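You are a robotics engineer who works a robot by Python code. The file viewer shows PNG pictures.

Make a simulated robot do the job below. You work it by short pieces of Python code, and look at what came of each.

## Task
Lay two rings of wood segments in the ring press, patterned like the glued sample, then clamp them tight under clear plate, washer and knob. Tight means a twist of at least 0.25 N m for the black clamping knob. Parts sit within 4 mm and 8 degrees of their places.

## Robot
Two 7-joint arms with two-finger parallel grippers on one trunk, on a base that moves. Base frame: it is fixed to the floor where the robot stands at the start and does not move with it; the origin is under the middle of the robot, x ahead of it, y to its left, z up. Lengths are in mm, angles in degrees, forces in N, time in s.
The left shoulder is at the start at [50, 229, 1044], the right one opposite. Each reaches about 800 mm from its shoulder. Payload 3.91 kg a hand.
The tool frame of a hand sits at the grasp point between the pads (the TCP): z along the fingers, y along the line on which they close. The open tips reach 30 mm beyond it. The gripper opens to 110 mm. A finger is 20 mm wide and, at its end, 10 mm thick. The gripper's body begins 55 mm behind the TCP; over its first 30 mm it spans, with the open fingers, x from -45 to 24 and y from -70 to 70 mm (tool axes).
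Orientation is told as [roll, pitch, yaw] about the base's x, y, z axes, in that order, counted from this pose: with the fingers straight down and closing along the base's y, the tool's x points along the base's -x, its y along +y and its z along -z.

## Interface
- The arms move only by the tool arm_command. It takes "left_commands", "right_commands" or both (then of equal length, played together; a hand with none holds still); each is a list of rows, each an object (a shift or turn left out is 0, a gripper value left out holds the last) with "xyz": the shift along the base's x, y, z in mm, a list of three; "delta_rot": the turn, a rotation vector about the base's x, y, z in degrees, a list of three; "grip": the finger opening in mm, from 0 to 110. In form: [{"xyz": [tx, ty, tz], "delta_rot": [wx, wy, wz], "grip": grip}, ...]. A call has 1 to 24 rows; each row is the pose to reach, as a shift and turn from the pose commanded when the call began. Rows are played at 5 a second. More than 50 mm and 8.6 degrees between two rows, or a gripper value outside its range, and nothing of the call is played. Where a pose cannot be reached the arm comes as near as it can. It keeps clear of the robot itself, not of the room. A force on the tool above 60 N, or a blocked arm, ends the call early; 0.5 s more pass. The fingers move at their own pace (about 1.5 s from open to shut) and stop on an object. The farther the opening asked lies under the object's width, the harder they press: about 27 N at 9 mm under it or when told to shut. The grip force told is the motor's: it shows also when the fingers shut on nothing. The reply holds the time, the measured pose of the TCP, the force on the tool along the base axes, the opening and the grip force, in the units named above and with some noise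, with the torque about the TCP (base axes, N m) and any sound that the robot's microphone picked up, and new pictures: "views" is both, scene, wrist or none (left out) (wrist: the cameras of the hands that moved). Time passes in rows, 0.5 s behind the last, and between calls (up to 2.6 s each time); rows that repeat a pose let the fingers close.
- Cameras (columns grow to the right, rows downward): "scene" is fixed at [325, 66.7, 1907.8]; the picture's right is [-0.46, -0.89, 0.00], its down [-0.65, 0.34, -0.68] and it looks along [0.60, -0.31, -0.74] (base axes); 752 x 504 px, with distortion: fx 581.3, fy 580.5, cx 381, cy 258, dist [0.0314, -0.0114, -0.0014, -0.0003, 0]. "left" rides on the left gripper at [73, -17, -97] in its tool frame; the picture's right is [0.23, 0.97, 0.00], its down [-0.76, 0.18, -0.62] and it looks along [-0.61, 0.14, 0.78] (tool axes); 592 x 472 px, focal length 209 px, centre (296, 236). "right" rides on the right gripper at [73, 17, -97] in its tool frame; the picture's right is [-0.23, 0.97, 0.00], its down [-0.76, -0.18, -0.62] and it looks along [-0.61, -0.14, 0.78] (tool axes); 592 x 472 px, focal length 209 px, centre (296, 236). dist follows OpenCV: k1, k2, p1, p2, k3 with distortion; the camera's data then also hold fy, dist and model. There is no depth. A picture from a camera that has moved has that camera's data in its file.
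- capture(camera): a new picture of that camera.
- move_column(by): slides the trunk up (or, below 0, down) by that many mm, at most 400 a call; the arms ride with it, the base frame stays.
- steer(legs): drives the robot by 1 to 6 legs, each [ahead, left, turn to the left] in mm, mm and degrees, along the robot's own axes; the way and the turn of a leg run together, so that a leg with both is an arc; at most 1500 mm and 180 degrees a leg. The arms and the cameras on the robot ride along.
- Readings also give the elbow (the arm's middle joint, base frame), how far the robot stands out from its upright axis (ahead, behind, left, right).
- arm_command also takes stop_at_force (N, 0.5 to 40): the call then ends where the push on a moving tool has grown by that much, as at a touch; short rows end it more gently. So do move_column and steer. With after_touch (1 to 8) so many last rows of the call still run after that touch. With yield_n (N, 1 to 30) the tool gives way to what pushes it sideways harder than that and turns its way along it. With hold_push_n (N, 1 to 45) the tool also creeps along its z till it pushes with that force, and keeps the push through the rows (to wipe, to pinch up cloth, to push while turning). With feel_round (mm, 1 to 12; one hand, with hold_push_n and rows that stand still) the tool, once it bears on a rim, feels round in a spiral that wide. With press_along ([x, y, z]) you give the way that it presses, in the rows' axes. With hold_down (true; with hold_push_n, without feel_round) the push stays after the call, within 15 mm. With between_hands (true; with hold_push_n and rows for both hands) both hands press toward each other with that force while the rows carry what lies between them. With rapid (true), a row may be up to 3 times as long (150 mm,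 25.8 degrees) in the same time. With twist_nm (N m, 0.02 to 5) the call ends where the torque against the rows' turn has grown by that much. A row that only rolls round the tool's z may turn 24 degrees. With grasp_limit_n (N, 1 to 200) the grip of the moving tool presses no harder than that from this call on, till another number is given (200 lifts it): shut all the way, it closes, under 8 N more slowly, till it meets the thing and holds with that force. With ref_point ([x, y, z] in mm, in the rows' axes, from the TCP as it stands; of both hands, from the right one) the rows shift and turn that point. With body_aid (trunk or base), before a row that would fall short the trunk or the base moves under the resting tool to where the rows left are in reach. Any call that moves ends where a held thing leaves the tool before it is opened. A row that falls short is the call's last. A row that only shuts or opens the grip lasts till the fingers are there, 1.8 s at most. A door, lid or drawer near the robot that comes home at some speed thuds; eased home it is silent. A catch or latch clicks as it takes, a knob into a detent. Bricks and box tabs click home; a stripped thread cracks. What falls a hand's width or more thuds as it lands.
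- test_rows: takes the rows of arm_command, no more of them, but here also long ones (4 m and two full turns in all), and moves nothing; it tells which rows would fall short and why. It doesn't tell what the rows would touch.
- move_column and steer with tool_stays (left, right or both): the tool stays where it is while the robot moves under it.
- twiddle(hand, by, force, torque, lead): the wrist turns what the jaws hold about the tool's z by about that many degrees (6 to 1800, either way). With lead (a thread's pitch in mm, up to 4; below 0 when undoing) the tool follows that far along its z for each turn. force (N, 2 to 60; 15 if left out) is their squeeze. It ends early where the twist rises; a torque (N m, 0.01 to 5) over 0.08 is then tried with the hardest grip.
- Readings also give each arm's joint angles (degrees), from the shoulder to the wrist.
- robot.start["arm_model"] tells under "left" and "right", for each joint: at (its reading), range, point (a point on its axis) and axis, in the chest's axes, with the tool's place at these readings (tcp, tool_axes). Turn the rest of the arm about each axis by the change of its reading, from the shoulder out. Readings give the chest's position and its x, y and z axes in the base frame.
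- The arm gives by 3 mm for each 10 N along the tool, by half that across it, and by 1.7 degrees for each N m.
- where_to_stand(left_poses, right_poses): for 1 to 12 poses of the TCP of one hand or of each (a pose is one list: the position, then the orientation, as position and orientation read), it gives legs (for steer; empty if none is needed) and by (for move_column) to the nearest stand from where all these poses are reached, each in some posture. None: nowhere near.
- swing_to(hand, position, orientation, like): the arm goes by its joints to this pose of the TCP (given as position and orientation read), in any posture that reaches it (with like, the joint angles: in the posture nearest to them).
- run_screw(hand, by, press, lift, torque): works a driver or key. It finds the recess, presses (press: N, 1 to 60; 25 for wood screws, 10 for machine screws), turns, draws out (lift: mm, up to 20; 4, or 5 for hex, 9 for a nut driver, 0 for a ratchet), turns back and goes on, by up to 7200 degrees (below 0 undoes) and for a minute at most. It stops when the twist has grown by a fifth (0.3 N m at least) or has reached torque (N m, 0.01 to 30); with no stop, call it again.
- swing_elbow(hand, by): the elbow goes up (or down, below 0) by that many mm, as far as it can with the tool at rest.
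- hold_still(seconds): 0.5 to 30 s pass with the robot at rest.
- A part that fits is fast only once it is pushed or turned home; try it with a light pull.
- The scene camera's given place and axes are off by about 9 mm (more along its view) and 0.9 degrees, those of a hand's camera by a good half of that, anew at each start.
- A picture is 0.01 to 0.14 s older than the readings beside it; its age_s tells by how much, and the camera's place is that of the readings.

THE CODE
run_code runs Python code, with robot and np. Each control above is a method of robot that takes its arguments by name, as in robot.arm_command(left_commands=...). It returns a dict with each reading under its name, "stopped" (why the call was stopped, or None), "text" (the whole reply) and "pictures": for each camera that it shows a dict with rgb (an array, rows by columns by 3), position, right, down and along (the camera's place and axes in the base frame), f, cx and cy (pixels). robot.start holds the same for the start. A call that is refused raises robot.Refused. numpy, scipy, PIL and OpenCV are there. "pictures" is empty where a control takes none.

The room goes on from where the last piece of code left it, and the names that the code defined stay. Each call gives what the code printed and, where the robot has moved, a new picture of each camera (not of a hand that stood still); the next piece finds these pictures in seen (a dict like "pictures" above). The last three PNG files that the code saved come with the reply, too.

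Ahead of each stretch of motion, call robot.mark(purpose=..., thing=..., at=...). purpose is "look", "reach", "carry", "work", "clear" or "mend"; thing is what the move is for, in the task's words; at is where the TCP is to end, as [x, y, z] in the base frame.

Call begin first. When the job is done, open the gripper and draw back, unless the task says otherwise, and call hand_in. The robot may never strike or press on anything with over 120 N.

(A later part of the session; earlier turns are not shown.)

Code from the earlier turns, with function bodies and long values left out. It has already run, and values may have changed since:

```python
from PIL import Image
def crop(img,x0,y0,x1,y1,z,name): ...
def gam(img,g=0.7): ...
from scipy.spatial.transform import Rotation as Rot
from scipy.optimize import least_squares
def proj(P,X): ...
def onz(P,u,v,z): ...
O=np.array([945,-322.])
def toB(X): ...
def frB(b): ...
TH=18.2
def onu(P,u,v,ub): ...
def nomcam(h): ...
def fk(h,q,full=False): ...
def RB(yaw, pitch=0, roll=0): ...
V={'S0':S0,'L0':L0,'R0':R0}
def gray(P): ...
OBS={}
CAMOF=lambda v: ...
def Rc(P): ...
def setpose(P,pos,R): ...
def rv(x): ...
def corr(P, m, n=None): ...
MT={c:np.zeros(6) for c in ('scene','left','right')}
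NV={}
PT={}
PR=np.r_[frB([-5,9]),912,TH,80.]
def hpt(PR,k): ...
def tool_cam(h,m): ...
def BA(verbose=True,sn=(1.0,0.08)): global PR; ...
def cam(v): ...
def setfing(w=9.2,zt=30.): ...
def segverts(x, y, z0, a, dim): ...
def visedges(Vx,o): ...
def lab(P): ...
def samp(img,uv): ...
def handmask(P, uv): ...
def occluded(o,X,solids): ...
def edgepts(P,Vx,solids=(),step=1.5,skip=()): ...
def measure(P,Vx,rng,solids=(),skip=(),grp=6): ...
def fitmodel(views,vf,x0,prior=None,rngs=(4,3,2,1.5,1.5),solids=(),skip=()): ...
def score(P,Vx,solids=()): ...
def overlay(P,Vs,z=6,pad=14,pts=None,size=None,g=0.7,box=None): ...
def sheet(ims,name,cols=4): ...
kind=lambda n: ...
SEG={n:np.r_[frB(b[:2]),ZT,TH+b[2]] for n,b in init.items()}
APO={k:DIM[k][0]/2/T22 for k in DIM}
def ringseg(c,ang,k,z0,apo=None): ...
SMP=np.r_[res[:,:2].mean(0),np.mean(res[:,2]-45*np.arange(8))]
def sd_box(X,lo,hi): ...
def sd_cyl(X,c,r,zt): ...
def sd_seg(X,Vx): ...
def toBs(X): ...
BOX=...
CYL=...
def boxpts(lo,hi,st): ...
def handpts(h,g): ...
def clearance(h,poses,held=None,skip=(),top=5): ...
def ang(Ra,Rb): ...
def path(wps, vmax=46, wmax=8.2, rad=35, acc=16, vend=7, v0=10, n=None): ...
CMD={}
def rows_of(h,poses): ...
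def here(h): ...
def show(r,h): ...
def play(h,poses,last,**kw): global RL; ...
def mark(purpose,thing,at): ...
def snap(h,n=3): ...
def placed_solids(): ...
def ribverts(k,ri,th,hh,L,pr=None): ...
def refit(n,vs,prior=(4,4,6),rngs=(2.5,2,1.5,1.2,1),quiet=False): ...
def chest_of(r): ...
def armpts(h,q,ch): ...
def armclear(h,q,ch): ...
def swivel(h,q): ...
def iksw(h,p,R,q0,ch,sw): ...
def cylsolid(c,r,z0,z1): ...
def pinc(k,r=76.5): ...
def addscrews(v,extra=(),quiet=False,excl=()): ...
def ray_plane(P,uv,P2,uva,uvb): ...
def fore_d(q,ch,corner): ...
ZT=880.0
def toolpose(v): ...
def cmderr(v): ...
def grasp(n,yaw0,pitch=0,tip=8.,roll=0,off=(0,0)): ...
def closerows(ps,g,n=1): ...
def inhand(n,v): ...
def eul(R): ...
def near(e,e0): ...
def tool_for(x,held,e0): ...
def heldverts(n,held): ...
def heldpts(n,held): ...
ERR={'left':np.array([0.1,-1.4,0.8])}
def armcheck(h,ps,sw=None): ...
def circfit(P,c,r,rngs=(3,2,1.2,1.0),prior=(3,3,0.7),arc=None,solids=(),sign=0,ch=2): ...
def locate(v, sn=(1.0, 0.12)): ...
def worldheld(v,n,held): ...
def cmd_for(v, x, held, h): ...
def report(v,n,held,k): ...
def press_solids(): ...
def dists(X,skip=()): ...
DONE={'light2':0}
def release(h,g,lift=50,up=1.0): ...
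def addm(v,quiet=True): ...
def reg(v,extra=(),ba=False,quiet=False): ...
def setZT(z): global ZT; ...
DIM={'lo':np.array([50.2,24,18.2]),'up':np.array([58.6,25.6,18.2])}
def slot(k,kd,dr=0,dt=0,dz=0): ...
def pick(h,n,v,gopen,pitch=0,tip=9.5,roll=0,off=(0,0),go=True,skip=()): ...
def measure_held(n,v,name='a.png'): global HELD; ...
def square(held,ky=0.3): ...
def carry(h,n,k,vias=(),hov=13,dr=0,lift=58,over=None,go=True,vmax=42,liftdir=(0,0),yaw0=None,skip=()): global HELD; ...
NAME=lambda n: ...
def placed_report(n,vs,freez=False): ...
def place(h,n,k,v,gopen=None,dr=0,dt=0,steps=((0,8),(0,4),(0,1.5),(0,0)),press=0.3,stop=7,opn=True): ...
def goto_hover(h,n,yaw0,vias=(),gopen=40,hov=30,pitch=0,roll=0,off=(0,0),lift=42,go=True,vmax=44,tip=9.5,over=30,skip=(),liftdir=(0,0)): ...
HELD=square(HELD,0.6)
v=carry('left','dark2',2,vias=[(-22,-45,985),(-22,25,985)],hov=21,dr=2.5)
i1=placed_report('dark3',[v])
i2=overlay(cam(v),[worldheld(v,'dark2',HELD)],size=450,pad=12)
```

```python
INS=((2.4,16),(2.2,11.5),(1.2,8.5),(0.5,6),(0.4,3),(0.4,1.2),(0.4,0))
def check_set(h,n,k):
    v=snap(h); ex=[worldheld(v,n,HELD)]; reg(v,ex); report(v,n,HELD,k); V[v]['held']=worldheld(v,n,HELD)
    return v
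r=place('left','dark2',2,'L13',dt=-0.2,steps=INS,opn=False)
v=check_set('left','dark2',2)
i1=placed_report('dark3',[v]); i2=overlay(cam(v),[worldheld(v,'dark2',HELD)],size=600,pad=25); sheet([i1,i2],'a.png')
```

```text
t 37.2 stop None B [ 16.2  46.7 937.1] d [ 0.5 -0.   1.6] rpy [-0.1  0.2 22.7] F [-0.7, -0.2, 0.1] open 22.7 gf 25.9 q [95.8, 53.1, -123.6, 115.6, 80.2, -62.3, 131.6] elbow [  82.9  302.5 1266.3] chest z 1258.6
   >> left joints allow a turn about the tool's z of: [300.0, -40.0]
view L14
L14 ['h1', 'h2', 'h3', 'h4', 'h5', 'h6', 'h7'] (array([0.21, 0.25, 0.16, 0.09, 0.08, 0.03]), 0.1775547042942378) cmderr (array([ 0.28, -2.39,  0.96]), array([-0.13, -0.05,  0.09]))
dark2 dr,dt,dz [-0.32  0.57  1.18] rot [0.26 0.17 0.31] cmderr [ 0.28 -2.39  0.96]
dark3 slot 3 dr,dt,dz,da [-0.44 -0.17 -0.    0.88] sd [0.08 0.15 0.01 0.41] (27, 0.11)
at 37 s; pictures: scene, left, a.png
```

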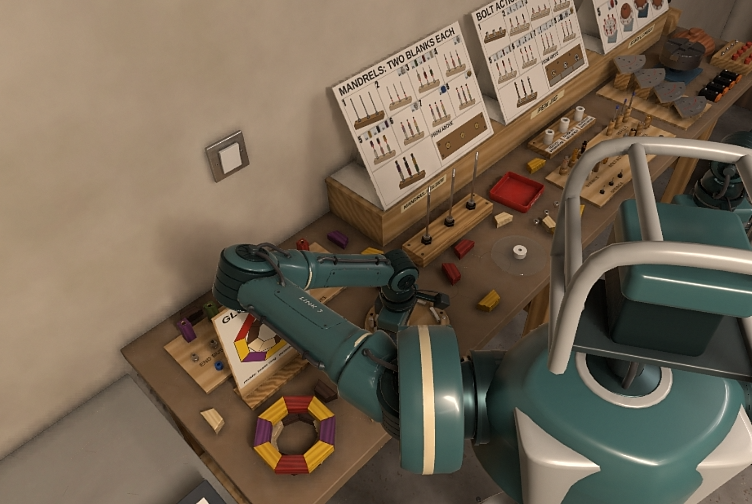

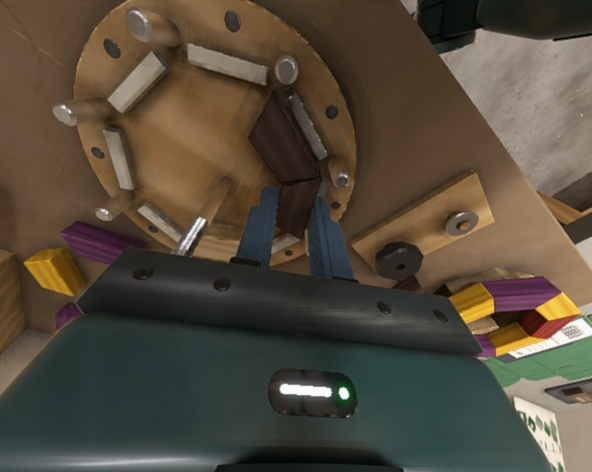

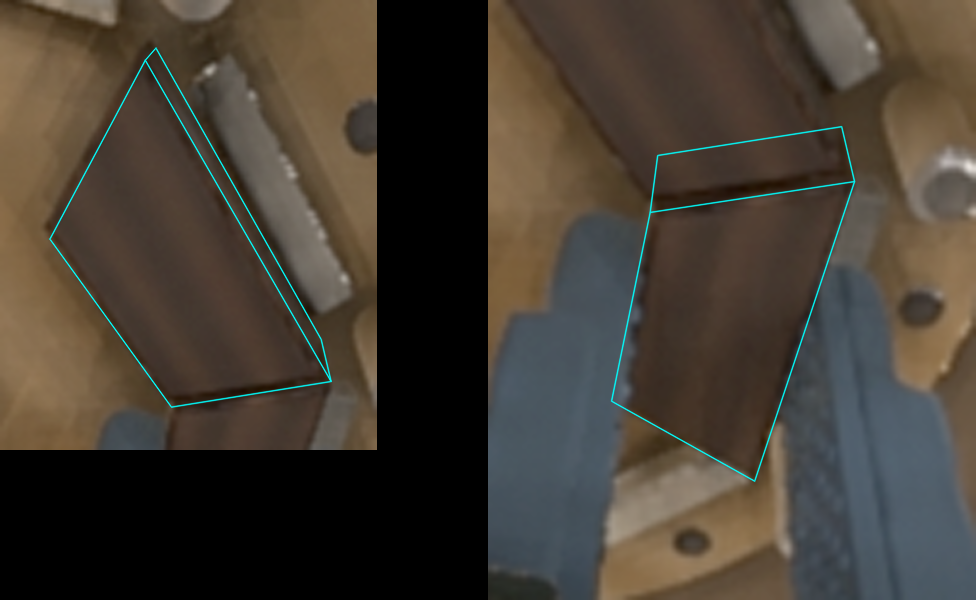

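```python
v2=check_set('left','dark2',2)
print(V[v]['position'],V[v2]['position'])
with np.printoptions(precision=2):
    for w in sorted([k for k in V if k[0]=='L' and 'cmd' in V[k]],key=lambda k:int(k[1:])):
        r=V[w]['read']; q=r['left_joint angles']; chR=Rot.from_euler('z',-26.77,degrees=True).as_matrix()
        pf=chR@fk('left',q)[0]+np.array([496.2,-312,1259]); pt_,_=toolpose(w); c=V[w]['cmd']['p']
        print(w,'true-cmd',pt_-c,'fk-cmd',pf-c,'true-fk',pt_-pf,'read-true',np.array(r['left_position'])-pt_,'chest',r['chest position'],r['trunk travel left (down, up)'])
```

```text
view L15
L15 ['h1', 'h2', 'h3', 'h4', 'h5', 'h6', 'h7'] (array([0.21, 0.25, 0.16, 0.08, 0.08, 0.03]), 0.17149850713693127) cmderr (array([ 0.29, -2.39,  0.98]), array([-0.13, -0.04,  0.1 ]))
dark2 dr,dt,dz [-0.32  0.57  1.19] rot [0.27 0.16 0.32] cmderr [ 0.29 -2.39  0.98]
[ 901.7 -332.9 1032.2] [ 901.7 -332.9 1032.2]
L2 true-cmd [-0.07 -1.21 -0.32] fk-cmd [-0.38  0.67  0.26] true-fk [ 0.31 -1.88 -0.58] read-true [0.14 2.24 2.22] chest [496.5, -311.5, 1259.6] [-479.0, 24.0]
L3 true-cmd [-0.72 -1.14 -0.16] fk-cmd [-0.53  0.2  -0.91] true-fk [-0.19 -1.33  0.75] read-true [ 0.47  1.87 -0.04] chest [496.5, -311.5, 1259.9] [-479.0, 24.0]
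L4 true-cmd [-0.61 -2.02  0.33] fk-cmd [-0.39 -0.62 -1.  ] true-fk [-0.23 -1.4   1.34] read-true [-1.17  2.31  1.86] chest [496.9, -311.8, 1261.4] [-479.0, 24.0]
L5 true-cmd [ 0.18 -1.5   0.04] fk-cmd [ 0.33 -0.13  2.92] true-fk [-0.15 -1.37 -2.88] read-true [ 0.23  0.66 -0.16] chest [494.9, -312.7, 1256.1] [-479.0, 24.0]
L6 true-cmd [-0.29 -1.53  2.25] fk-cmd [-0.15 -0.13  4.97] true-fk [-0.14 -1.39 -2.72] read-true [1.1  0.36 1.09] chest [494.6, -312.5, 1256.2] [-479.0, 24.0]
L7 true-cmd [-0.35 -0.88 -0.18] fk-cmd [-0.71 -0.78  3.52] true-fk [ 0.36 -0.1  -3.7 ] read-true [-0.83  0.71  0.58] chest [495.0, -312.6, 1256.1] [-479.0, 24.0]
L8 true-cmd [ 0.57 -0.74 -0.09] fk-cmd [-0.01 -0.84  3.29] true-fk [ 0.57  0.09 -3.38] read-true [-1.46  0.47  0.22] chest [495.0, -312.6, 1256.1] [-479.0, 24.0]
L9 true-cmd [-0.25 -1.12  0.87] fk-cmd [-1.17 -0.66 -1.61] true-fk [ 0.91 -0.46  2.49] read-true [-0.1   0.82 -0.55] chest [496.6, -312.4, 1262.2] [-479.0, 24.0]
L10 true-cmd [ 0.75 -0.82 -0.07] fk-cmd [-0.46 -0.15 -2.17] true-fk [ 1.22 -0.67  2.09] read-true [-1.48  0.16  0.42] chest [496.6, -312.3, 1262.2] [-479.0, 24.0]
L11 true-cmd [-0.78 -1.85  0.08] fk-cmd [-0.79 -0.32  1.75] true-fk [ 0.01 -1.53 -1.67] read-true [1.12 1.63 0.19] chest [496.5, -312.1, 1259.2] [-479.0, 24.0]
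L12 true-cmd [-0.35 -1.91 -0.3 ] fk-cmd [-0.54 -0.32  1.57] true-fk [ 0.19 -1.6  -1.87] read-true [0.44 0.72 0.64] chest [496.5, -312.0, 1259.1] [-479.0, 24.0]
L13 true-cmd [ 0.34 -1.54 -0.51] fk-cmd [-0.61  0.8  -0.03] true-fk [ 0.95 -2.34 -0.48] read-true [0.09 2.5  1.33] chest [497.2, -312.4, 1258.6] [-479.0, 24.0]
L14 true-cmd [ 0.28 -2.39  0.96] fk-cmd [-0.26 -0.22  0.98] true-fk [ 0.55 -2.16 -0.01] read-true [0.26 2.36 0.65] chest [497.2, -312.3, 1258.6] [-479.0, 24.0]
L15 true-cmd [ 0.29 -2.39  0.98] fk-cmd [-0.26 -0.22  0.98] true-fk [ 0.56 -2.16  0.  ] read-true [0.25 2.37 0.63] chest [497.2, -312.3, 1258.6] [-479.0, 24.0]
at 37 s; pictures: none, as the robot has not moved
```

```python
def seat_open(h,n,k,v,dr=0.7,dt=0,press=0.4,gopen=None,fix=True,purpose='clear'):
    kd=kind(n); g=CMD[h]['g']; go=gopen or DIM[kd][1]+9
    if fix: pt,et=cmd_for(v,slot(k,kd,dr=dr,dt=dt,dz=-press),HELD,h); ps=[(pt,RB(*et),g)]*2
    else: pt,et=CMD[h]['p'],CMD[h]['e']; ps=[]
    mark(purpose,NAME(n),pt)
    r=play(h,ps+[(pt,RB(*et),go)],np.r_[pt,et,go]); SEG[n]=slot(k,kd,dr=min(dr,0.4),dt=dt); DONE[n]=k
    w=snap(h); reg(w); return w
w=seat_open('left','dark2',2,v2,dt=-0.1)
i1=placed_report('dark2',[w]); i2=placed_report('dark3',[w]); sheet([i1,i2],'a.png')
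# look at dark1 and the sample from the views so far
BA(0)
c0=SMP[:2]+[0.5,2]; res=[]
for j in range(8):
    oth=[ringseg(c0,TH+45*i,'up',ZT+18) for i in range(8) if i!=j]+placed_solids()
    a=np.radians(TH+45*j); r_=APO['up']-13
    x,sd,q=fitmodel([cam('S0'),cam('L1')],lambda x:segverts(x[0],x[1],ZT+18,x[2],DIM['up']),np.r_[c0+r_*np.array([np.cos(a),np.sin(a)]),TH+45*j],prior=[5,5,2],rngs=(2.5,2,1.5,1),solids=oth)
    res.append(x)
res=np.array(res); SMP=np.r_[res[:,:2].mean(0),np.mean(res[:,2]-45*np.arange(8))]; print('sample',toB(SMP[:2]),SMP[2]-TH,np.linalg.norm(res[:,:2]-SMP[:2],axis=1))
refit('dark1',['S0','L1']); refit('light1',['S0']); refit('dark4',['S0'])
print([toB(p) for p in segverts(*SEG['dark1'],DIM['lo'])[:4]])
APO['up']=np.linalg.norm(res[:,:2]-SMP[:2],axis=1).mean()+DIM['up'][1]/2; print(APO)
print([toB(p) for p in ringseg(SMP,SMP[2]-90,'up',ZT+18)[:2]],[toB(p) for p in ringseg(SMP,SMP[2]-67.5,'lo',ZT)[:2]])
```

```text
t 38.1 stop None B [ 14.8  47.3 934.3] d [-0.7 -0.8  0.4] rpy [-0.2 -0.2 22.2] F [0.4, -0.8, 3.2] open 32.9 gf 0.0 q [95.7, 53.0, -123.7, 115.8, 79.4, -62.4, 131.8] elbow [  85.4  303.3 1269.8] chest z 1258.6
   >> left joints allow a turn about the tool's z of: [300.0, -40.0]
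view L16
L16 ['h1', 'h3', 'h4', 'h5', 'h6', 'h7'] (array([0.21, 0.25, 0.18, 0.09, 0.08, 0.04]), 0.13151456793036687) cmderr (array([ 0.03, -3.04,  0.57]), array([-0.13, -0.29, -0.11]))
dark2 slot 2 dr,dt,dz,da [ 0.12 -0.04 -0.    0.01] sd [0.12 0.12 0.01 0.36] (22, 0.07)
dark3 slot 3 dr,dt,dz,da [-0.57 -0.3   0.    0.44] sd [0.09 0.21 0.01 0.37] (34, 0.14)
sample [ 11.6 327.3] 0.03517375021723623 [57.5 59.1 60.3 53.1 60.4 58.7 60.5 55.8]
dark1 [ 44.76 230.36] -87.24 moved [-3.59  2.   -0.04] sd [0.22 0.22 0.84] (27, 0.11)
light1 [152.67 414.61] 86.5 moved [-4.17  4.75  0.67] sd [0.51 0.43 1.53] (14, 0.14)
dark4 [404.88 305.48] 168.31 moved [-2.51  5.27 -1.11] sd [0.82 0.97 4.19] (12, 0.16)
[array([ 20.3, 217.2, 878.6]), array([ 70.4, 219.6, 878.6]), array([ 59.3, 243.1, 878.6]), array([ 29. , 241.6, 878.6])]
{'lo': np.float64(60.59676041556469), 'up': np.float64(70.97224022843683)}
[array([-17.6, 256.3, 896.6]), array([ 41. , 256.3, 896.6])] [array([ 11.7, 261.7, 878.6]), array([ 58. , 280.9, 878.6])]
at 38 s; pictures: scene, left, a.png
```

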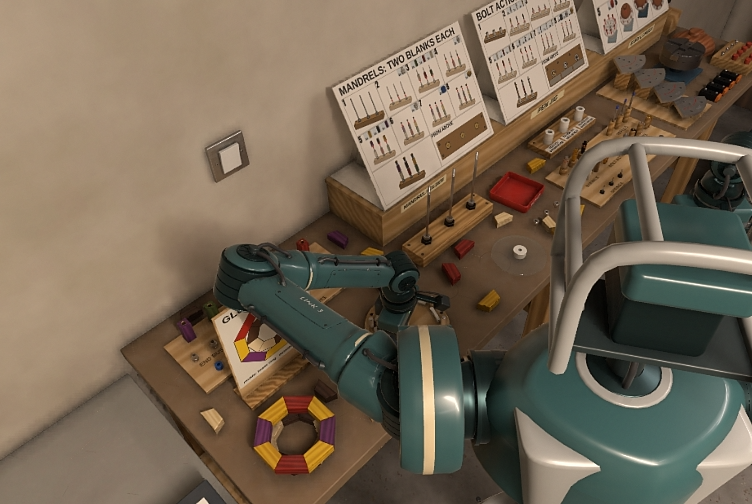

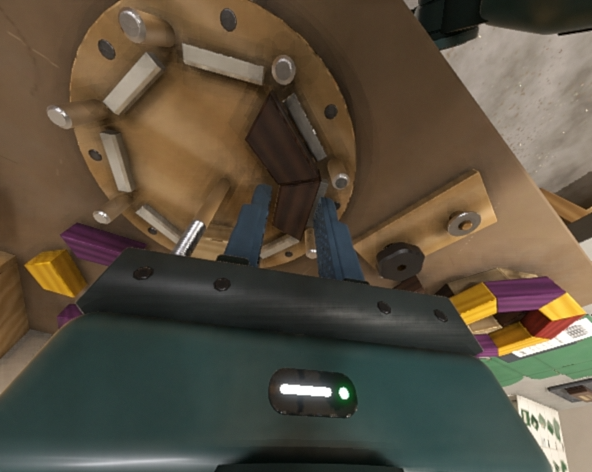

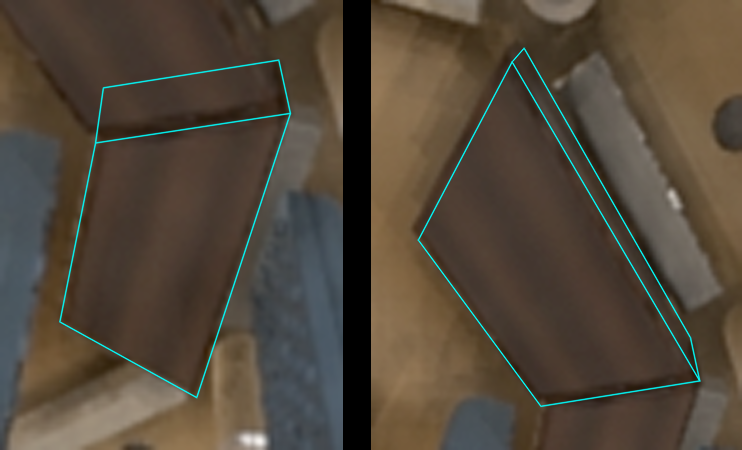

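```python
def handpts(h,g):
    P=[]; sg=-1 if h=='left' else 1
    for m in(1,-1):
        for lo,hi,st in[((-10,g/2,8),(10,g/2+10,32),4),((-10,g/2,-36),(10,g/2+15,7),5),((-12,g/2,-60),(12,g/2+19,-36),8)]: P.append(boxpts(lo,hi,st)*[1,m,1])
    P.append(boxpts((-45,-56,-105),(24,56,-50),7)); P.append(boxpts((62,17*sg-18,-125),(98,17*sg+18,-84),8))
    a=np.radians(np.arange(0,360,12))
    for z,r in[(-110,45),(-125,45),(-140,45),(-155,50),(-170,56),(-190,56),(-210,56),(-230,45)]: P.append(np.c_[r*np.cos(a),r*np.sin(a),np.full(len(a),z)])
    return np.concatenate(P)
TIP={'lo':11.,'up':12.}
CYL['knob']=(tuple(toB(PT['knob'])[:2]),22,910); CYL['washer']=((-44,171),13,899)
BOX['kboard']=((-78,130,800),(36,208,888))
ERR['left']=np.array([0.2,-2.0,0.3])
# tool y points to +v at yaw 0: shift the hand away from the sample
v=goto_hover('left','dark1',0,gopen=34,hov=36,tip=11,off=(0,-3),over=18,lift=45)
```

```text
9 to yaw [2.8 0.  0. ] [('dark2', (3.5, 0)), ('dark3', (7.9, 0)), ('sample', (9.0, 8)), ('rod', (11.8, 0)), ('pins', (13.6, 0))] ('arm', {'fore': ('card', 66), 'elbow': ('card', 72), 'upper': ('card', 90)}, 'ikerr', 0, 'q end', array([ 23.,  97., -52., 129.,  76., -64.,  86.]), 'sw', 70)
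t 40.3 stop None B [ 45.7 230.3 956.4] d [0.1 1.1 1.1] rpy [ 0.  -0.2  2.6] F [0.1, -0.2, -0.3] open 32.9 gf 0.0 q [100.9, 96.5, -125.3, 129.4, 72.7, -72.2, 83.7] elbow [ -19.   507.  1242.4] chest z 1258.6
   >> left joints allow a turn about the tool's z of: [250.0, -80.0]
view L17
L17 ['h1', 'h2'] (array([0.4 , 0.47, 0.48, 0.11, 0.1 , 0.1 ]), 0.010959198227340039) cmderr (array([ 0.12, -0.79,  0.23]), array([ 0.06, -0.12, -0.21]))
at 40 s; pictures: scene, left
```

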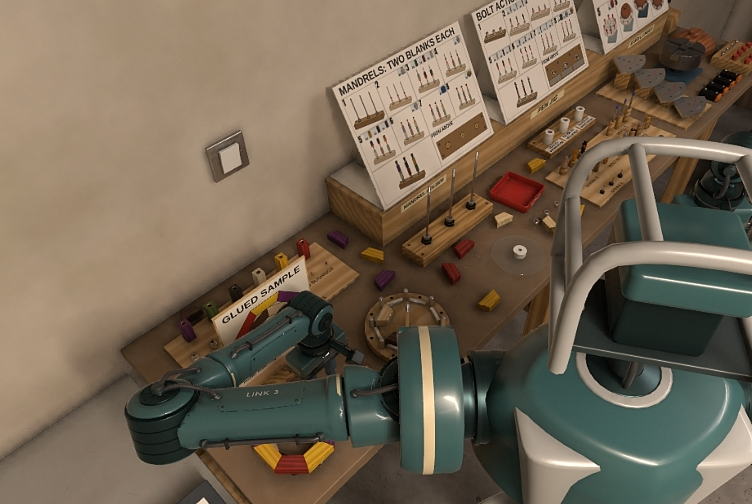

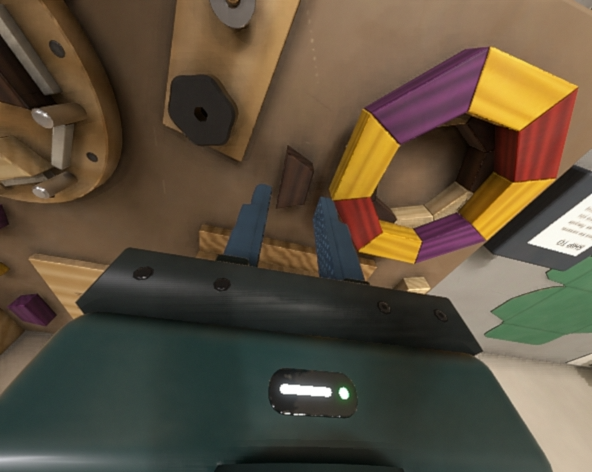

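```python
CMD['left']['g']=33.
P=cam('L17'); f=circfit(P,PT['knob'],4,prior=(2,2,1)); print('knob hole',f[0]-np.r_[PT['knob'][:2],0],f[1:])
OBS[('L17','knob')]=(proj(P,np.r_[f[0][:2],PT['knob'][2]])[0],0.25); BA(0)
print(cmderr('L17'),toB(PT['knob']))
P=cam('L17')
def smpverts(x): return [ringseg(x,x[2]+45*j,'up',ZT+18,apo=x[3]) for j in range(8)]
res=[]; x0=np.r_[SMP,71]
for j in range(8):
    oth=[s_ for i,s_ in enumerate(smpverts(x0)) if i!=j]; a=np.radians(x0[2]+45*j); r_=71-12.8
    x,sd,q=fitmodel([P],lambda x:segverts(x[0],x[1],ZT+18,x[2],DIM['up']),np.r_[x0[:2]+r_*np.array([np.cos(a),np.sin(a)]),x0[2]+45*j],prior=[3,3,2],rngs=(3,2,1.5,1),solids=oth); res.append(x)
res=np.array(res); SMP=np.r_[res[:,:2].mean(0),np.mean(res[:,2]-45*np.arange(8))]; print('sample',toB(SMP[:2]),SMP[2]-TH,np.linalg.norm(res[:,:2]-SMP[:2],axis=1))
im=refit('dark1',['L17'])
print([toB(p) for p in segverts(*SEG['dark1'],DIM['lo'])[:4]],[toB(p) for p in segverts(res[6][0],res[6][1],ZT+18,res[6][2],DIM['up'])[:2]])
im=overlay(P,[segverts(x[0],x[1],ZT+18,x[2],DIM['up']) for x in res[5:8]]+[segverts(*SEG['dark1'],DIM['lo'])],z=5,pad=20); Image.fromarray(im).save('a.png')
crop(gam(P['rgb']),150,0,310,170,6,'b.png')
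```

```text
knob hole [ 0.7 -0.5  4. ] (0.1904097360653297, 1.0, 8.20140552520752)
(array([-0. , -0.6,  0.3]), array([ 0.1, -0.1, -0.2])) [  9.7 159.5 908.9]
sample [ 11.4 328.8] -0.21657692821349528 [58.5 59.8 58.3 56.5 58.4 59.6 58.6 57.2]
dark1 [ 45.14 229.61] -86.9 moved [ 0.6  -0.59  0.34] sd [0.14 0.13 0.43] (23, 0.08)
[array([ 20.7, 216.3, 878.6]), array([ 70.9, 219. , 878.6]), array([ 59.6, 242.4, 878.6]), array([ 29.4, 240.8, 878.6])] [array([-17.9, 257.7, 896.6]), array([ 40.7, 257.3, 896.6])]
at 40 s; pictures: a.png, b.png
```

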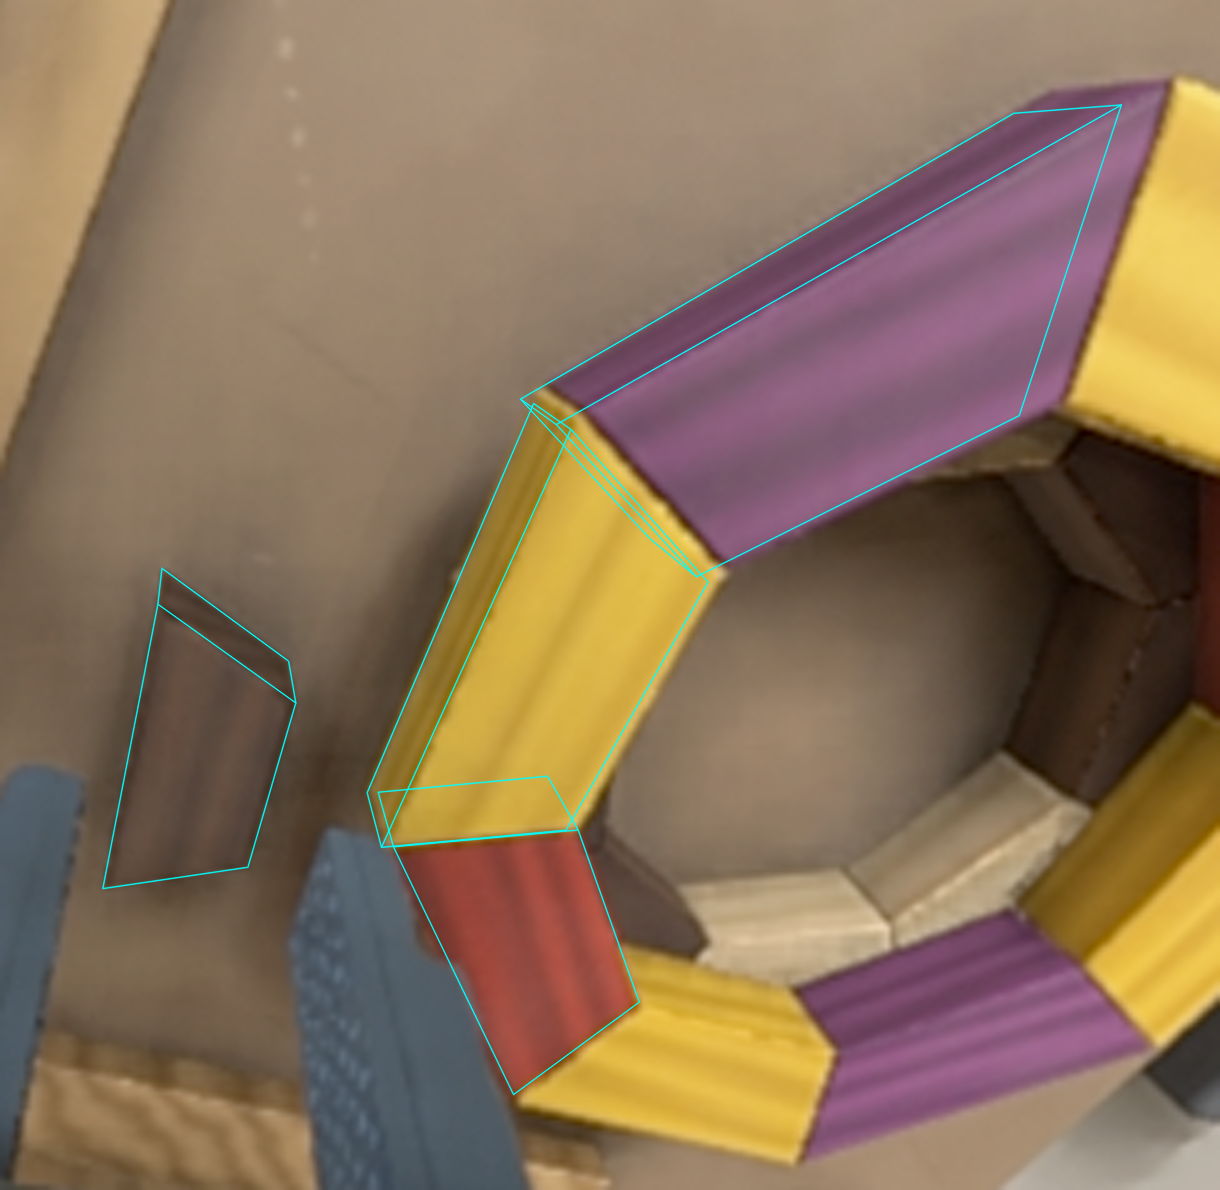

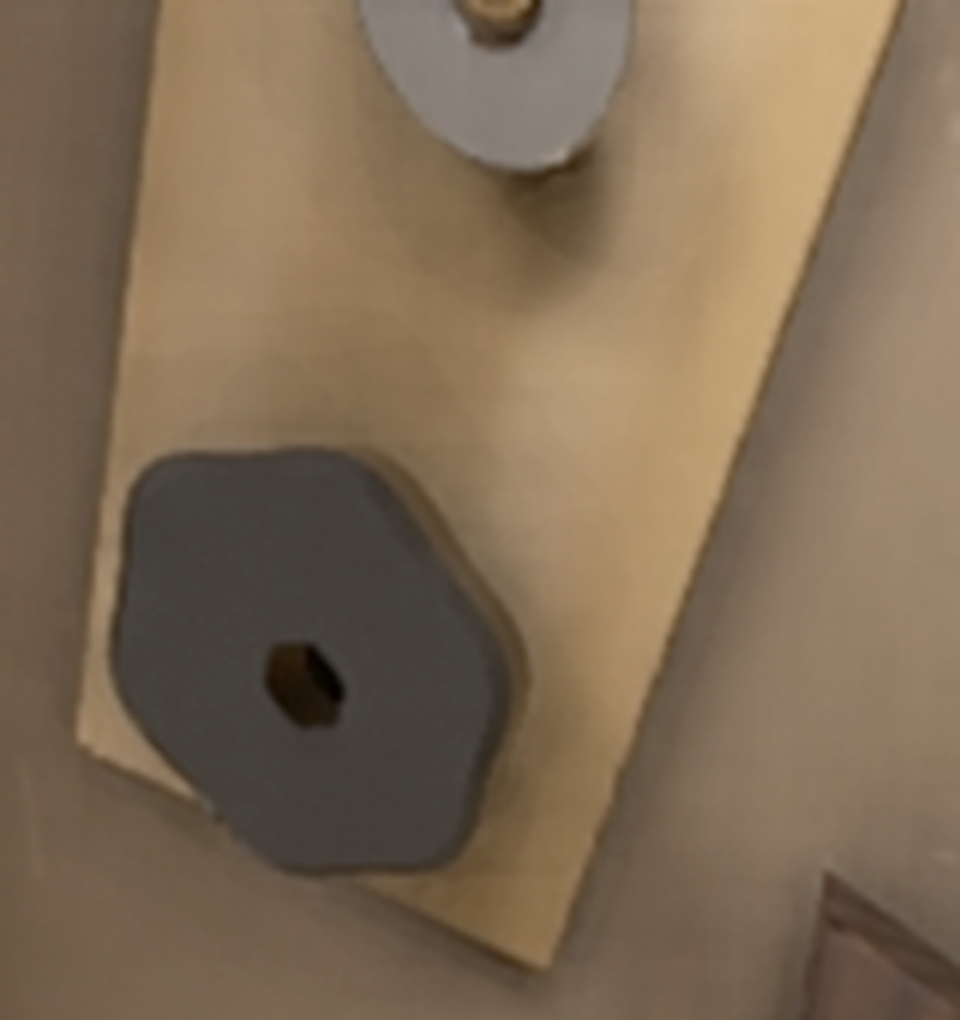

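```python
h='left'; n='dark1'; dp,dr=cmderr('L17')
ps=[]
for off,tip in[(-2,40),(-2,31),(-2,23),(-2,17),(-4,14),(-6,11.5),(-6.5,10.8)]:
    p,e=grasp(n,0,0,tip,0,(0,off)); ps.append((p-dp,RB(*(e-[dr[2],0,0])),33.))
for a,b,c in ps: print(clearance(h,[(a+dp,b,c)],top=3))
last=np.r_[p-dp,e-[dr[2],0,0],13]
r=play(h,closerows(ps,13,2),last,stop_at_force=8)
v=snap(h); SEG[n][:2]+=(RB(e[0])@[0,-6.5,0])[:2]
measure_held(n,v)
```

```text
[('sample', (4.0, 0)), ('dark1', (20.0, 0)), ('knob', (27.8, 0))]
[('sample', (3.6, 0)), ('dark1', (11.1, 0)), ('kboard', (19.6, 0))]
[('sample', (3.6, 0)), ('dark1', (3.7, 0)), ('kboard', (11.6, 0))]
[('dark1', (2.5, 0)), ('sample', (3.6, 0)), ('kboard', (5.6, 0))]
[('dark1', (0.5, 0)), ('sample', (1.3, 0)), ('kboard', (2.7, 0))]
[('dark1', (-1.5, 0)), ('kboard', (0.5, 0)), ('sample', (3.0, 0))]
[('dark1', (-2.0, 0)), ('kboard', (0.5, 0)), ('sample', (3.3, 0))]
t 43.0 stop None B [ 45.2 223.2 920. ] d [-0.4 -0.7  0.9] rpy [ 0.  -0.2  3.1] F [-0.1, 0.3, 0.3] open 23.1 gf 26.7 q [96.3, 91.0, -129.1, 125.9, 69.0, -64.1, 87.9] elbow [   4.   485.6 1244.6] chest z 1258.6
   >> left joints allow a turn about the tool's z of: [260.0, -80.0]
view L18
L18 ['h1'] (array([0.72, 0.58, 0.69, 0.11, 0.11, 0.11]), 0.005342176187184577) cmderr (array([-0.9 , -1.31,  0.2 ]), array([ 0.13, -0.21, -0.21]))
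dark1 [ 45.55 222.99] -86.36 moved [ 0.09 -0.11  0.54] sd [0.12 0.18 0.51] (17, 0.03)
held [-0.91  0.13 40.67] rot [-90.55   0.04 179.76]
at 43 s; pictures: scene, left, a.png
```

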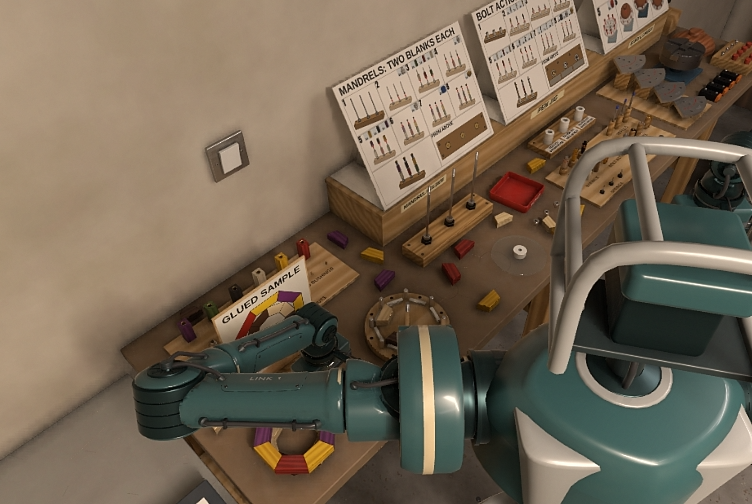

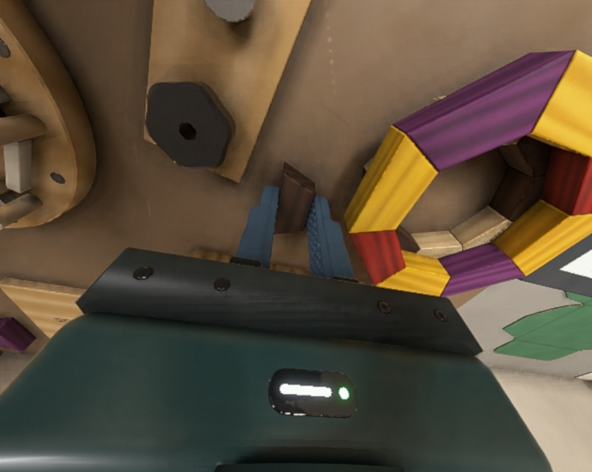

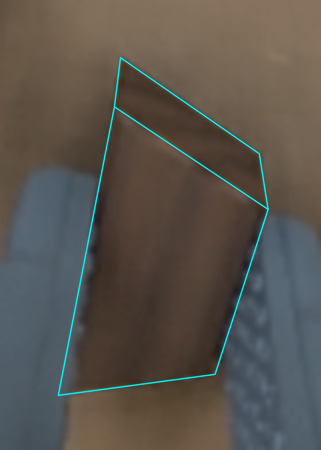

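```python
def locate(v,sn=(1.0,0.12)):
    L=[(PT[n] if n in PT else hpt(PR,int(n[1])),uv,sg) for (w,n),(uv,sg) in OBS.items() if w==v]
    P0=corr(V[v],MT[CAMOF(v)])
    if not L: NV[v]=np.zeros(6); return
    X=np.array([k for k,_,_ in L]); U=np.array([u for _,u,_ in L]); SG=np.array([s_ for _,_,s_ in L])[:,None]
    f=lambda n:np.r_[((proj(corr(P0,np.zeros(6),n),X)-U)/SG).ravel(),n/np.r_[[sn[0]]*3,[sn[1]]*3]]
    sol=least_squares(f,np.zeros(6),loss='soft_l1',f_scale=2); NV[v]=sol.x
    return np.sqrt(np.diag(np.linalg.inv(sol.jac.T@sol.jac)))[:3],round(float(np.abs(sol.fun[:-6].reshape(-1,2)*SG).max()),2)
P=cam(v); f=circfit(P,PT['knob'],4,prior=(2,2,1)); OBS[(v,'knob')]=(proj(P,np.r_[f[0][:2],PT['knob'][2]])[0],0.3)
print(locate(v),cmderr(v)); refit('dark1',[v]); HELD=square(inhand('dark1',v),0.6); print(HELD[0])
ERR['left']=np.array([0.0,-1.6,0.4])
v=carry('left','dark1',6,vias=[(48,130,995),(88,25,990)],hov=12,dr=0,lift=66,liftdir=(0,-6),over=28)
```

```text
(array([0.3, 0.3, 0.5]), 0.02) (array([-0.9, -1.3,  0.2]), array([ 0.1, -0.2, -0.2]))
dark1 [ 45.59 223.06] -86.35 moved [0.01 0.08 0.02] sd [0.12 0.18 0.51] (17, 0.02)
[-0.9  0.1 40.7]
12 to yaw [22.5  0.2 -0. ] [('kboard', (0.2, 0)), ('pins', (5.6, 11)), ('rod', (10.7, 8)), ('press', (12.9, 11)), ('sample', (14.0, 0))] ('arm', {'fore': ('card', 58), 'elbow': ('card', 59), 'upper': ('card', 77)}, 'ikerr', 0, 'q end', array([  91.,   40., -114.,   95.,   89.,  -67.,  123.]), 'sw', 73)
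t 45.9 stop None B [ 52.3 -44.8 949.6] d [0.1 0.5 0.6] rpy [ 0.1 -0.4 22.6] F [-0.2, 0.5, 1.3] open 23.1 gf 27.0 q [89.2, 40.6, -109.9, 95.3, 87.1, -69.9, 122.9] elbow [  82.9  233.4 1243.3] chest z 1255.6
   >> left joints allow a turn about the tool's z of: [290.0, -50.0]
view L19
L19 ['h2', 'h3', 'h4', 'h5', 'h6'] (array([0.31, 0.27, 0.23]), 0.16) cmderr (array([-0.55, -1.68, -0.21]), array([-0.01,  0.07, -0.03]))
dark1 dr,dt,dz [-0.33 -0.52 11.39] rot [-0.06  0.04 -0.03] cmderr [-0.55 -1.68 -0.21]
at 46 s; pictures: scene, left
```

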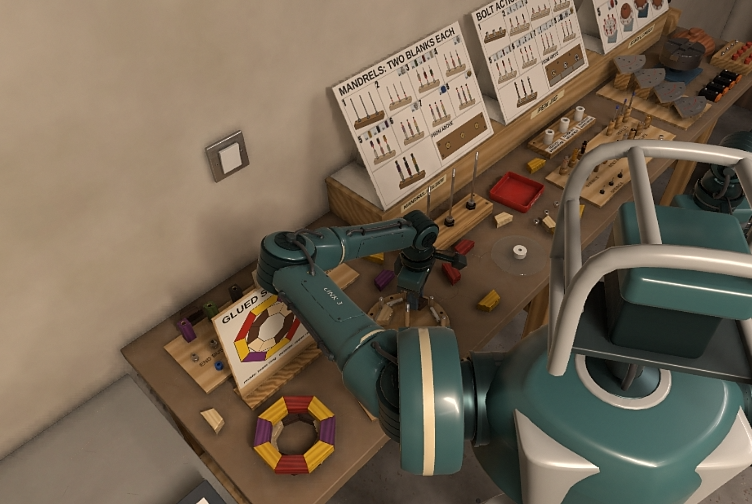

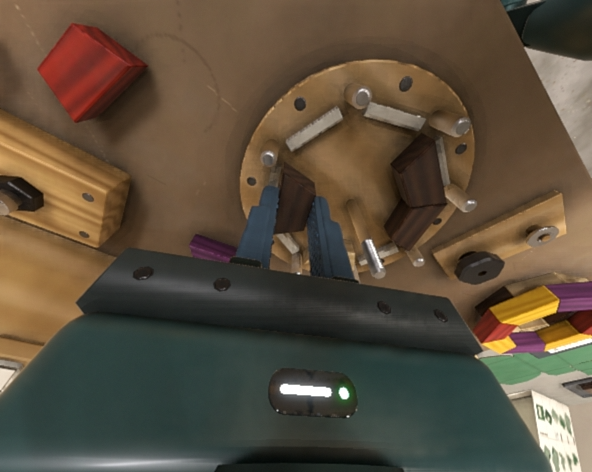

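```python
placed_report('dark2',[v]); placed_report('dark3',[v])
r=place('left','dark1',6,v,steps=((0,7.5),(0.1,4),(0.4,1.2),(0.6,0)),opn=False,press=0.5)
v=check_set('left','dark1',6)
```

```text
dark2 slot 2 dr,dt,dz,da [-0.42 -0.16 -0.   -0.37] sd [0.2  0.2  0.01 0.62] (22, 0.15)
dark3 slot 3 dr,dt,dz,da [-0.94  1.04 -0.    0.01] sd [0.07 0.13 0.01 0.29] (33, 0.12)
t 47.0 stop None B [ 54.  -46.8 937.6] d [ 1.3 -0.5  0.5] rpy [ 0.1 -0.4 22.6] F [-0.4, 0.1, -0.4] open 23.1 gf 27.1 q [87.8, 40.0, -110.2, 94.1, 86.3, -68.9, 122.6] elbow [  81.6  232.4 1237.8] chest z 1255.6
   >> left joints allow a turn about the tool's z of: [290.0, -50.0]
view L20
L20 ['h3', 'h4', 'h5', 'h6'] (array([0.29, 0.27, 0.21]), 0.07) cmderr (array([-0.42, -1.12,  0.12]), array([0.19, 0.12, 0.01]))
dark1 dr,dt,dz [ 0.13  0.53 -0.16] rot [0.09 0.18 0.03] cmderr [-0.42 -1.12  0.12]
at 47 s; pictures: scene, left
```

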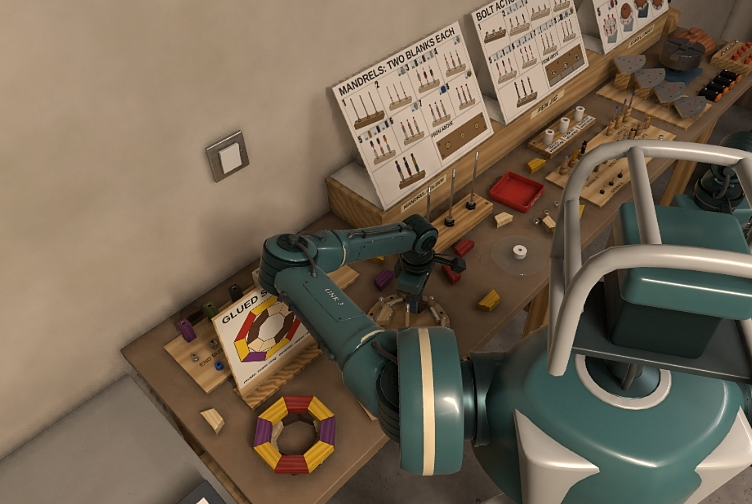

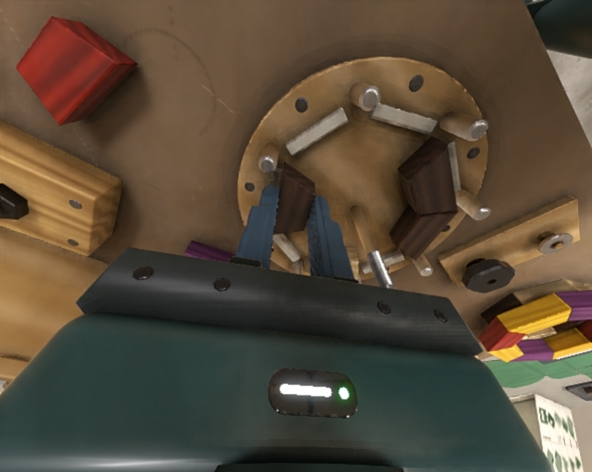

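```python
w=seat_open('left','dark1',6,v,fix=False)
placed_report('dark1',[w])
ERR['left']=np.array([-0.2,-1.2,0.3])
goto_hover('left','light1',0,vias=[(85,30,1000),(50,150,1015),(50,330,1015),(70,425,1005)],gopen=48,hov=32,tip=11,off=(0,8),over=22,lift=45,go=False)
```

```text
t 47.6 stop None B [ 53.9 -47.  937.6] d [ 1.3 -0.7  0.5] rpy [ 0.1 -0.4 22.5] F [0.6, 0.5, -0.5] open 32.9 gf 0.2 q [87.8, 40.0, -110.2, 94.1, 86.3, -68.9, 122.6] elbow [  81.6  232.4 1237.8] chest z 1255.6
   >> left joints allow a turn about the tool's z of: [290.0, -50.0]
view L21
L21 ['h3', 'h4', 'h5', 'h6', 'h7'] (array([0.26, 0.26, 0.22]), 0.08) cmderr (array([-0.06, -1.45, -0.  ]), array([ 0.13,  0.11, -0.01]))
dark1 slot 6 dr,dt,dz,da [ 0.58  0.43 -0.    0.24] sd [0.1  0.11 0.01 0.32] (28, 0.09)
18 to yaw [-3.5  0.   0. ] [('dark1', (4.5, 0)), ('rod', (10.0, 2)), ('card', (13.9, 14)), ('pins', (14.2, 0)), ('press', (18.9, 0))] ('arm', {'fore': ('card', 34), 'elbow': ('card', 49), 'upper': ('card', 67)}, 'ikerr', 0, 'q end', array([  90.,  113., -111.,  100.,   86.,  -69.,   29.]), 'sw', 76)
NOT RUN
at 48 s; pictures: scene, left
```

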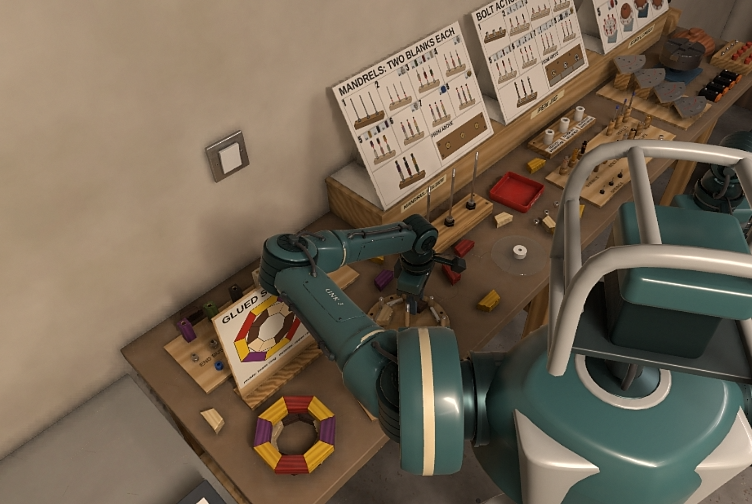

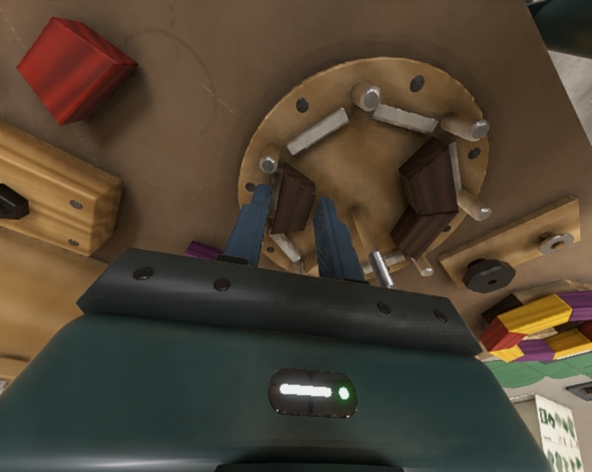

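```python
S=cam('S0'); print('card top left',onu(S,211.7,319.3,149),'card bottom left',onu(S,242.5,398,149))
def goto_hover(h,n,yaw0,vias=(),gopen=40,hov=30,pitch=0,roll=0,off=(0,0),lift=42,go=True,vmax=44,tip=None,over=30,skip=(),liftdir=(0,0),turn=None):
    tip=tip or TIP[kind(n)]
    p,e=grasp(n,yaw0,pitch,tip,roll,off); p=p-ERR[h]; p0,e0,g=here(h)
    pts=[p0+np.r_[frB(liftdir)-O,lift]]+[frB(w) for w in vias]+[p+[0,0,hov+over]]
    d=np.r_[0,np.cumsum([np.linalg.norm(a-b) for a,b in zip(pts[:-1],pts[1:])])]; d/=d[-1]
    if turn is not None: d=np.array(turn,float)
    wps=[here(h)]+[(q,e0+(e-e0)*t,gopen,20 if i in(0,len(pts)-1) else 45) for i,(q,t) in enumerate(zip(pts,d))]+[(p+[0,0,hov],e,gopen)]
    if lift==0: wps.pop(1)
    ps,last=path(wps,vmax=vmax)
    ps=[(a,b,(g if np.linalg.norm(a-p0)<45 and lift else gopen)) for a,b,c in ps]; last[6]=gopen
    cl=clearance(h,[(a+ERR[h],b,c) for a,b,c in ps],skip=skip)
    print(len(ps),'to yaw',e,cl,armcheck(h,ps))
    if not go or cl[0][1][0]<1.5 or len(ps)>24: print('NOT RUN'); return
    mark('reach',NAME(n),p)
    play(h,ps,last); v=snap(h); reg(v); return v
v=goto_hover('left','light1',0,vias=[(85,30,1000),(50,150,1015),(50,330,1015),(70,425,1005)],gopen=48,hov=32,off=(0,8),over=22,lift=45)
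im=refit('light1',[v]); Image.fromarray(im).save('a.png')
```

```text
card top left [ 149.   352.9 1149.8] card bottom left [149.  350.2 892.1]
18 to yaw [-3.5  0.   0. ] [('dark1', (4.5, 0)), ('rod', (10.1, 2)), ('card', (13.9, 14)), ('pins', (14.2, 0)), ('press', (18.9, 0))] ('arm', {'fore': ('card', 34), 'elbow': ('card', 49), 'upper': ('card', 67)}, 'ikerr', 0, 'q end', array([  90.,  113., -111.,  100.,   86.,  -69.,   29.]), 'sw', 76)
t 51.6 stop None B [153.9 423.9 950.5] d [ 0.1  0.3 -0.8] rpy [ 0.2 -0.2 -3.2] F [0.3, 0.1, 0.3] open 47.9 gf 0.0 q [99.5, 115.0, -115.7, 100.2, 82.6, -74.0, 28.9] elbow [-101.5  561.6 1228.1] chest z 1254.4
   >> left joints allow a turn about the tool's z of: [200.0, -140.0]
view L22
L22 [] None cmderr (array([-0.08, -0.44,  0.12]), array([0.08, 0.08, 0.22]))
light1 [151.35 415.81] 88.14 moved [-1.63  0.72  1.64] sd [0.42 0.14 0.41] (21, 0.08)
at 52 s; pictures: scene, left, a.png
```

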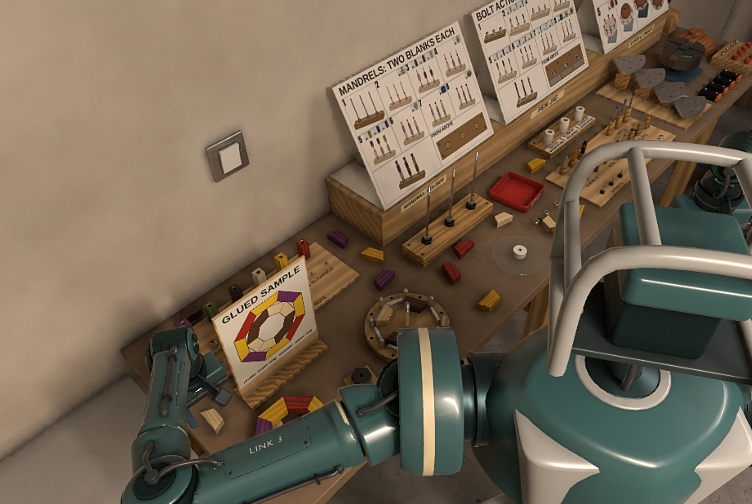

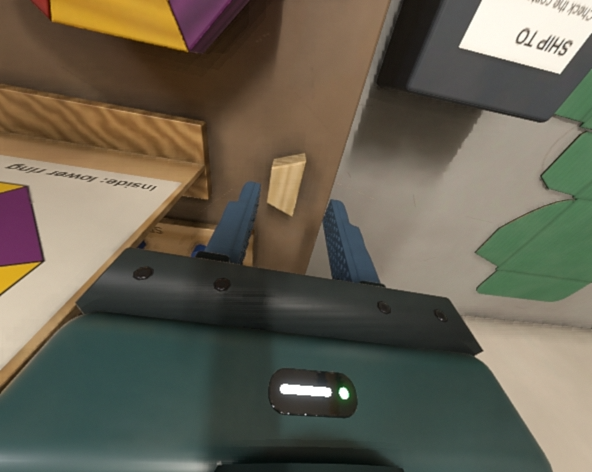

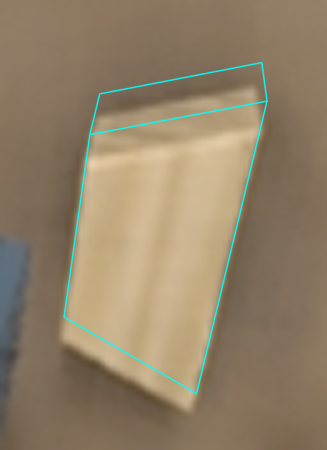

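```python
_refit=refit
def refit(n,vs,prior=(4,4,6),rngs=(2.5,2,1.5,1.2,1),quiet=False,search=0,sa=0):
    if search:
        P=cam(vs[-1]); x=SEG[n]; best=None; oth=[segverts(*y,DIM[kind(m)]) for m,y in SEG.items() if m!=n and np.linalg.norm(y[:2]-x[:2])<70]
        for dx in np.arange(-search,search+.1,1.):
            for dy in np.arange(-search,search+.1,1.):
                for da in np.arange(-sa,sa+.1,3.):
                    sc=score(P,segverts(x[0]+dx,x[1]+dy,x[2],x[3]+da,DIM[kind(n)]),oth)
                    if best is None or sc>best[0]: best=(sc,dx,dy,da)
        SEG[n]=x+[best[1],best[2],0,best[3]]; print('coarse',best[1:]); rngs=(1.5,1.2,1,1)
    return _refit(n,vs,prior,rngs,quiet)
im=refit('light1',[v],search=6); Image.fromarray(im).save('a.png')
P=cam(v); print('card edge bottom',toB(onz(P,204,166,ZT+12)),'bench left edge',toB(onz(P,337,180,ZT)))
```

```text
coarse (np.float64(4.0), np.float64(1.0), np.float64(0.0))
light1 [155.19 415.65] 88.09 moved [-0.3   0.05 -0.06] sd [0.13 0.08 0.36] (23, 0.06)
card edge bottom [150.3 351.7 890.6] bench left edge [148.1 460.7 878.6]
at 52 s; pictures: a.png
```

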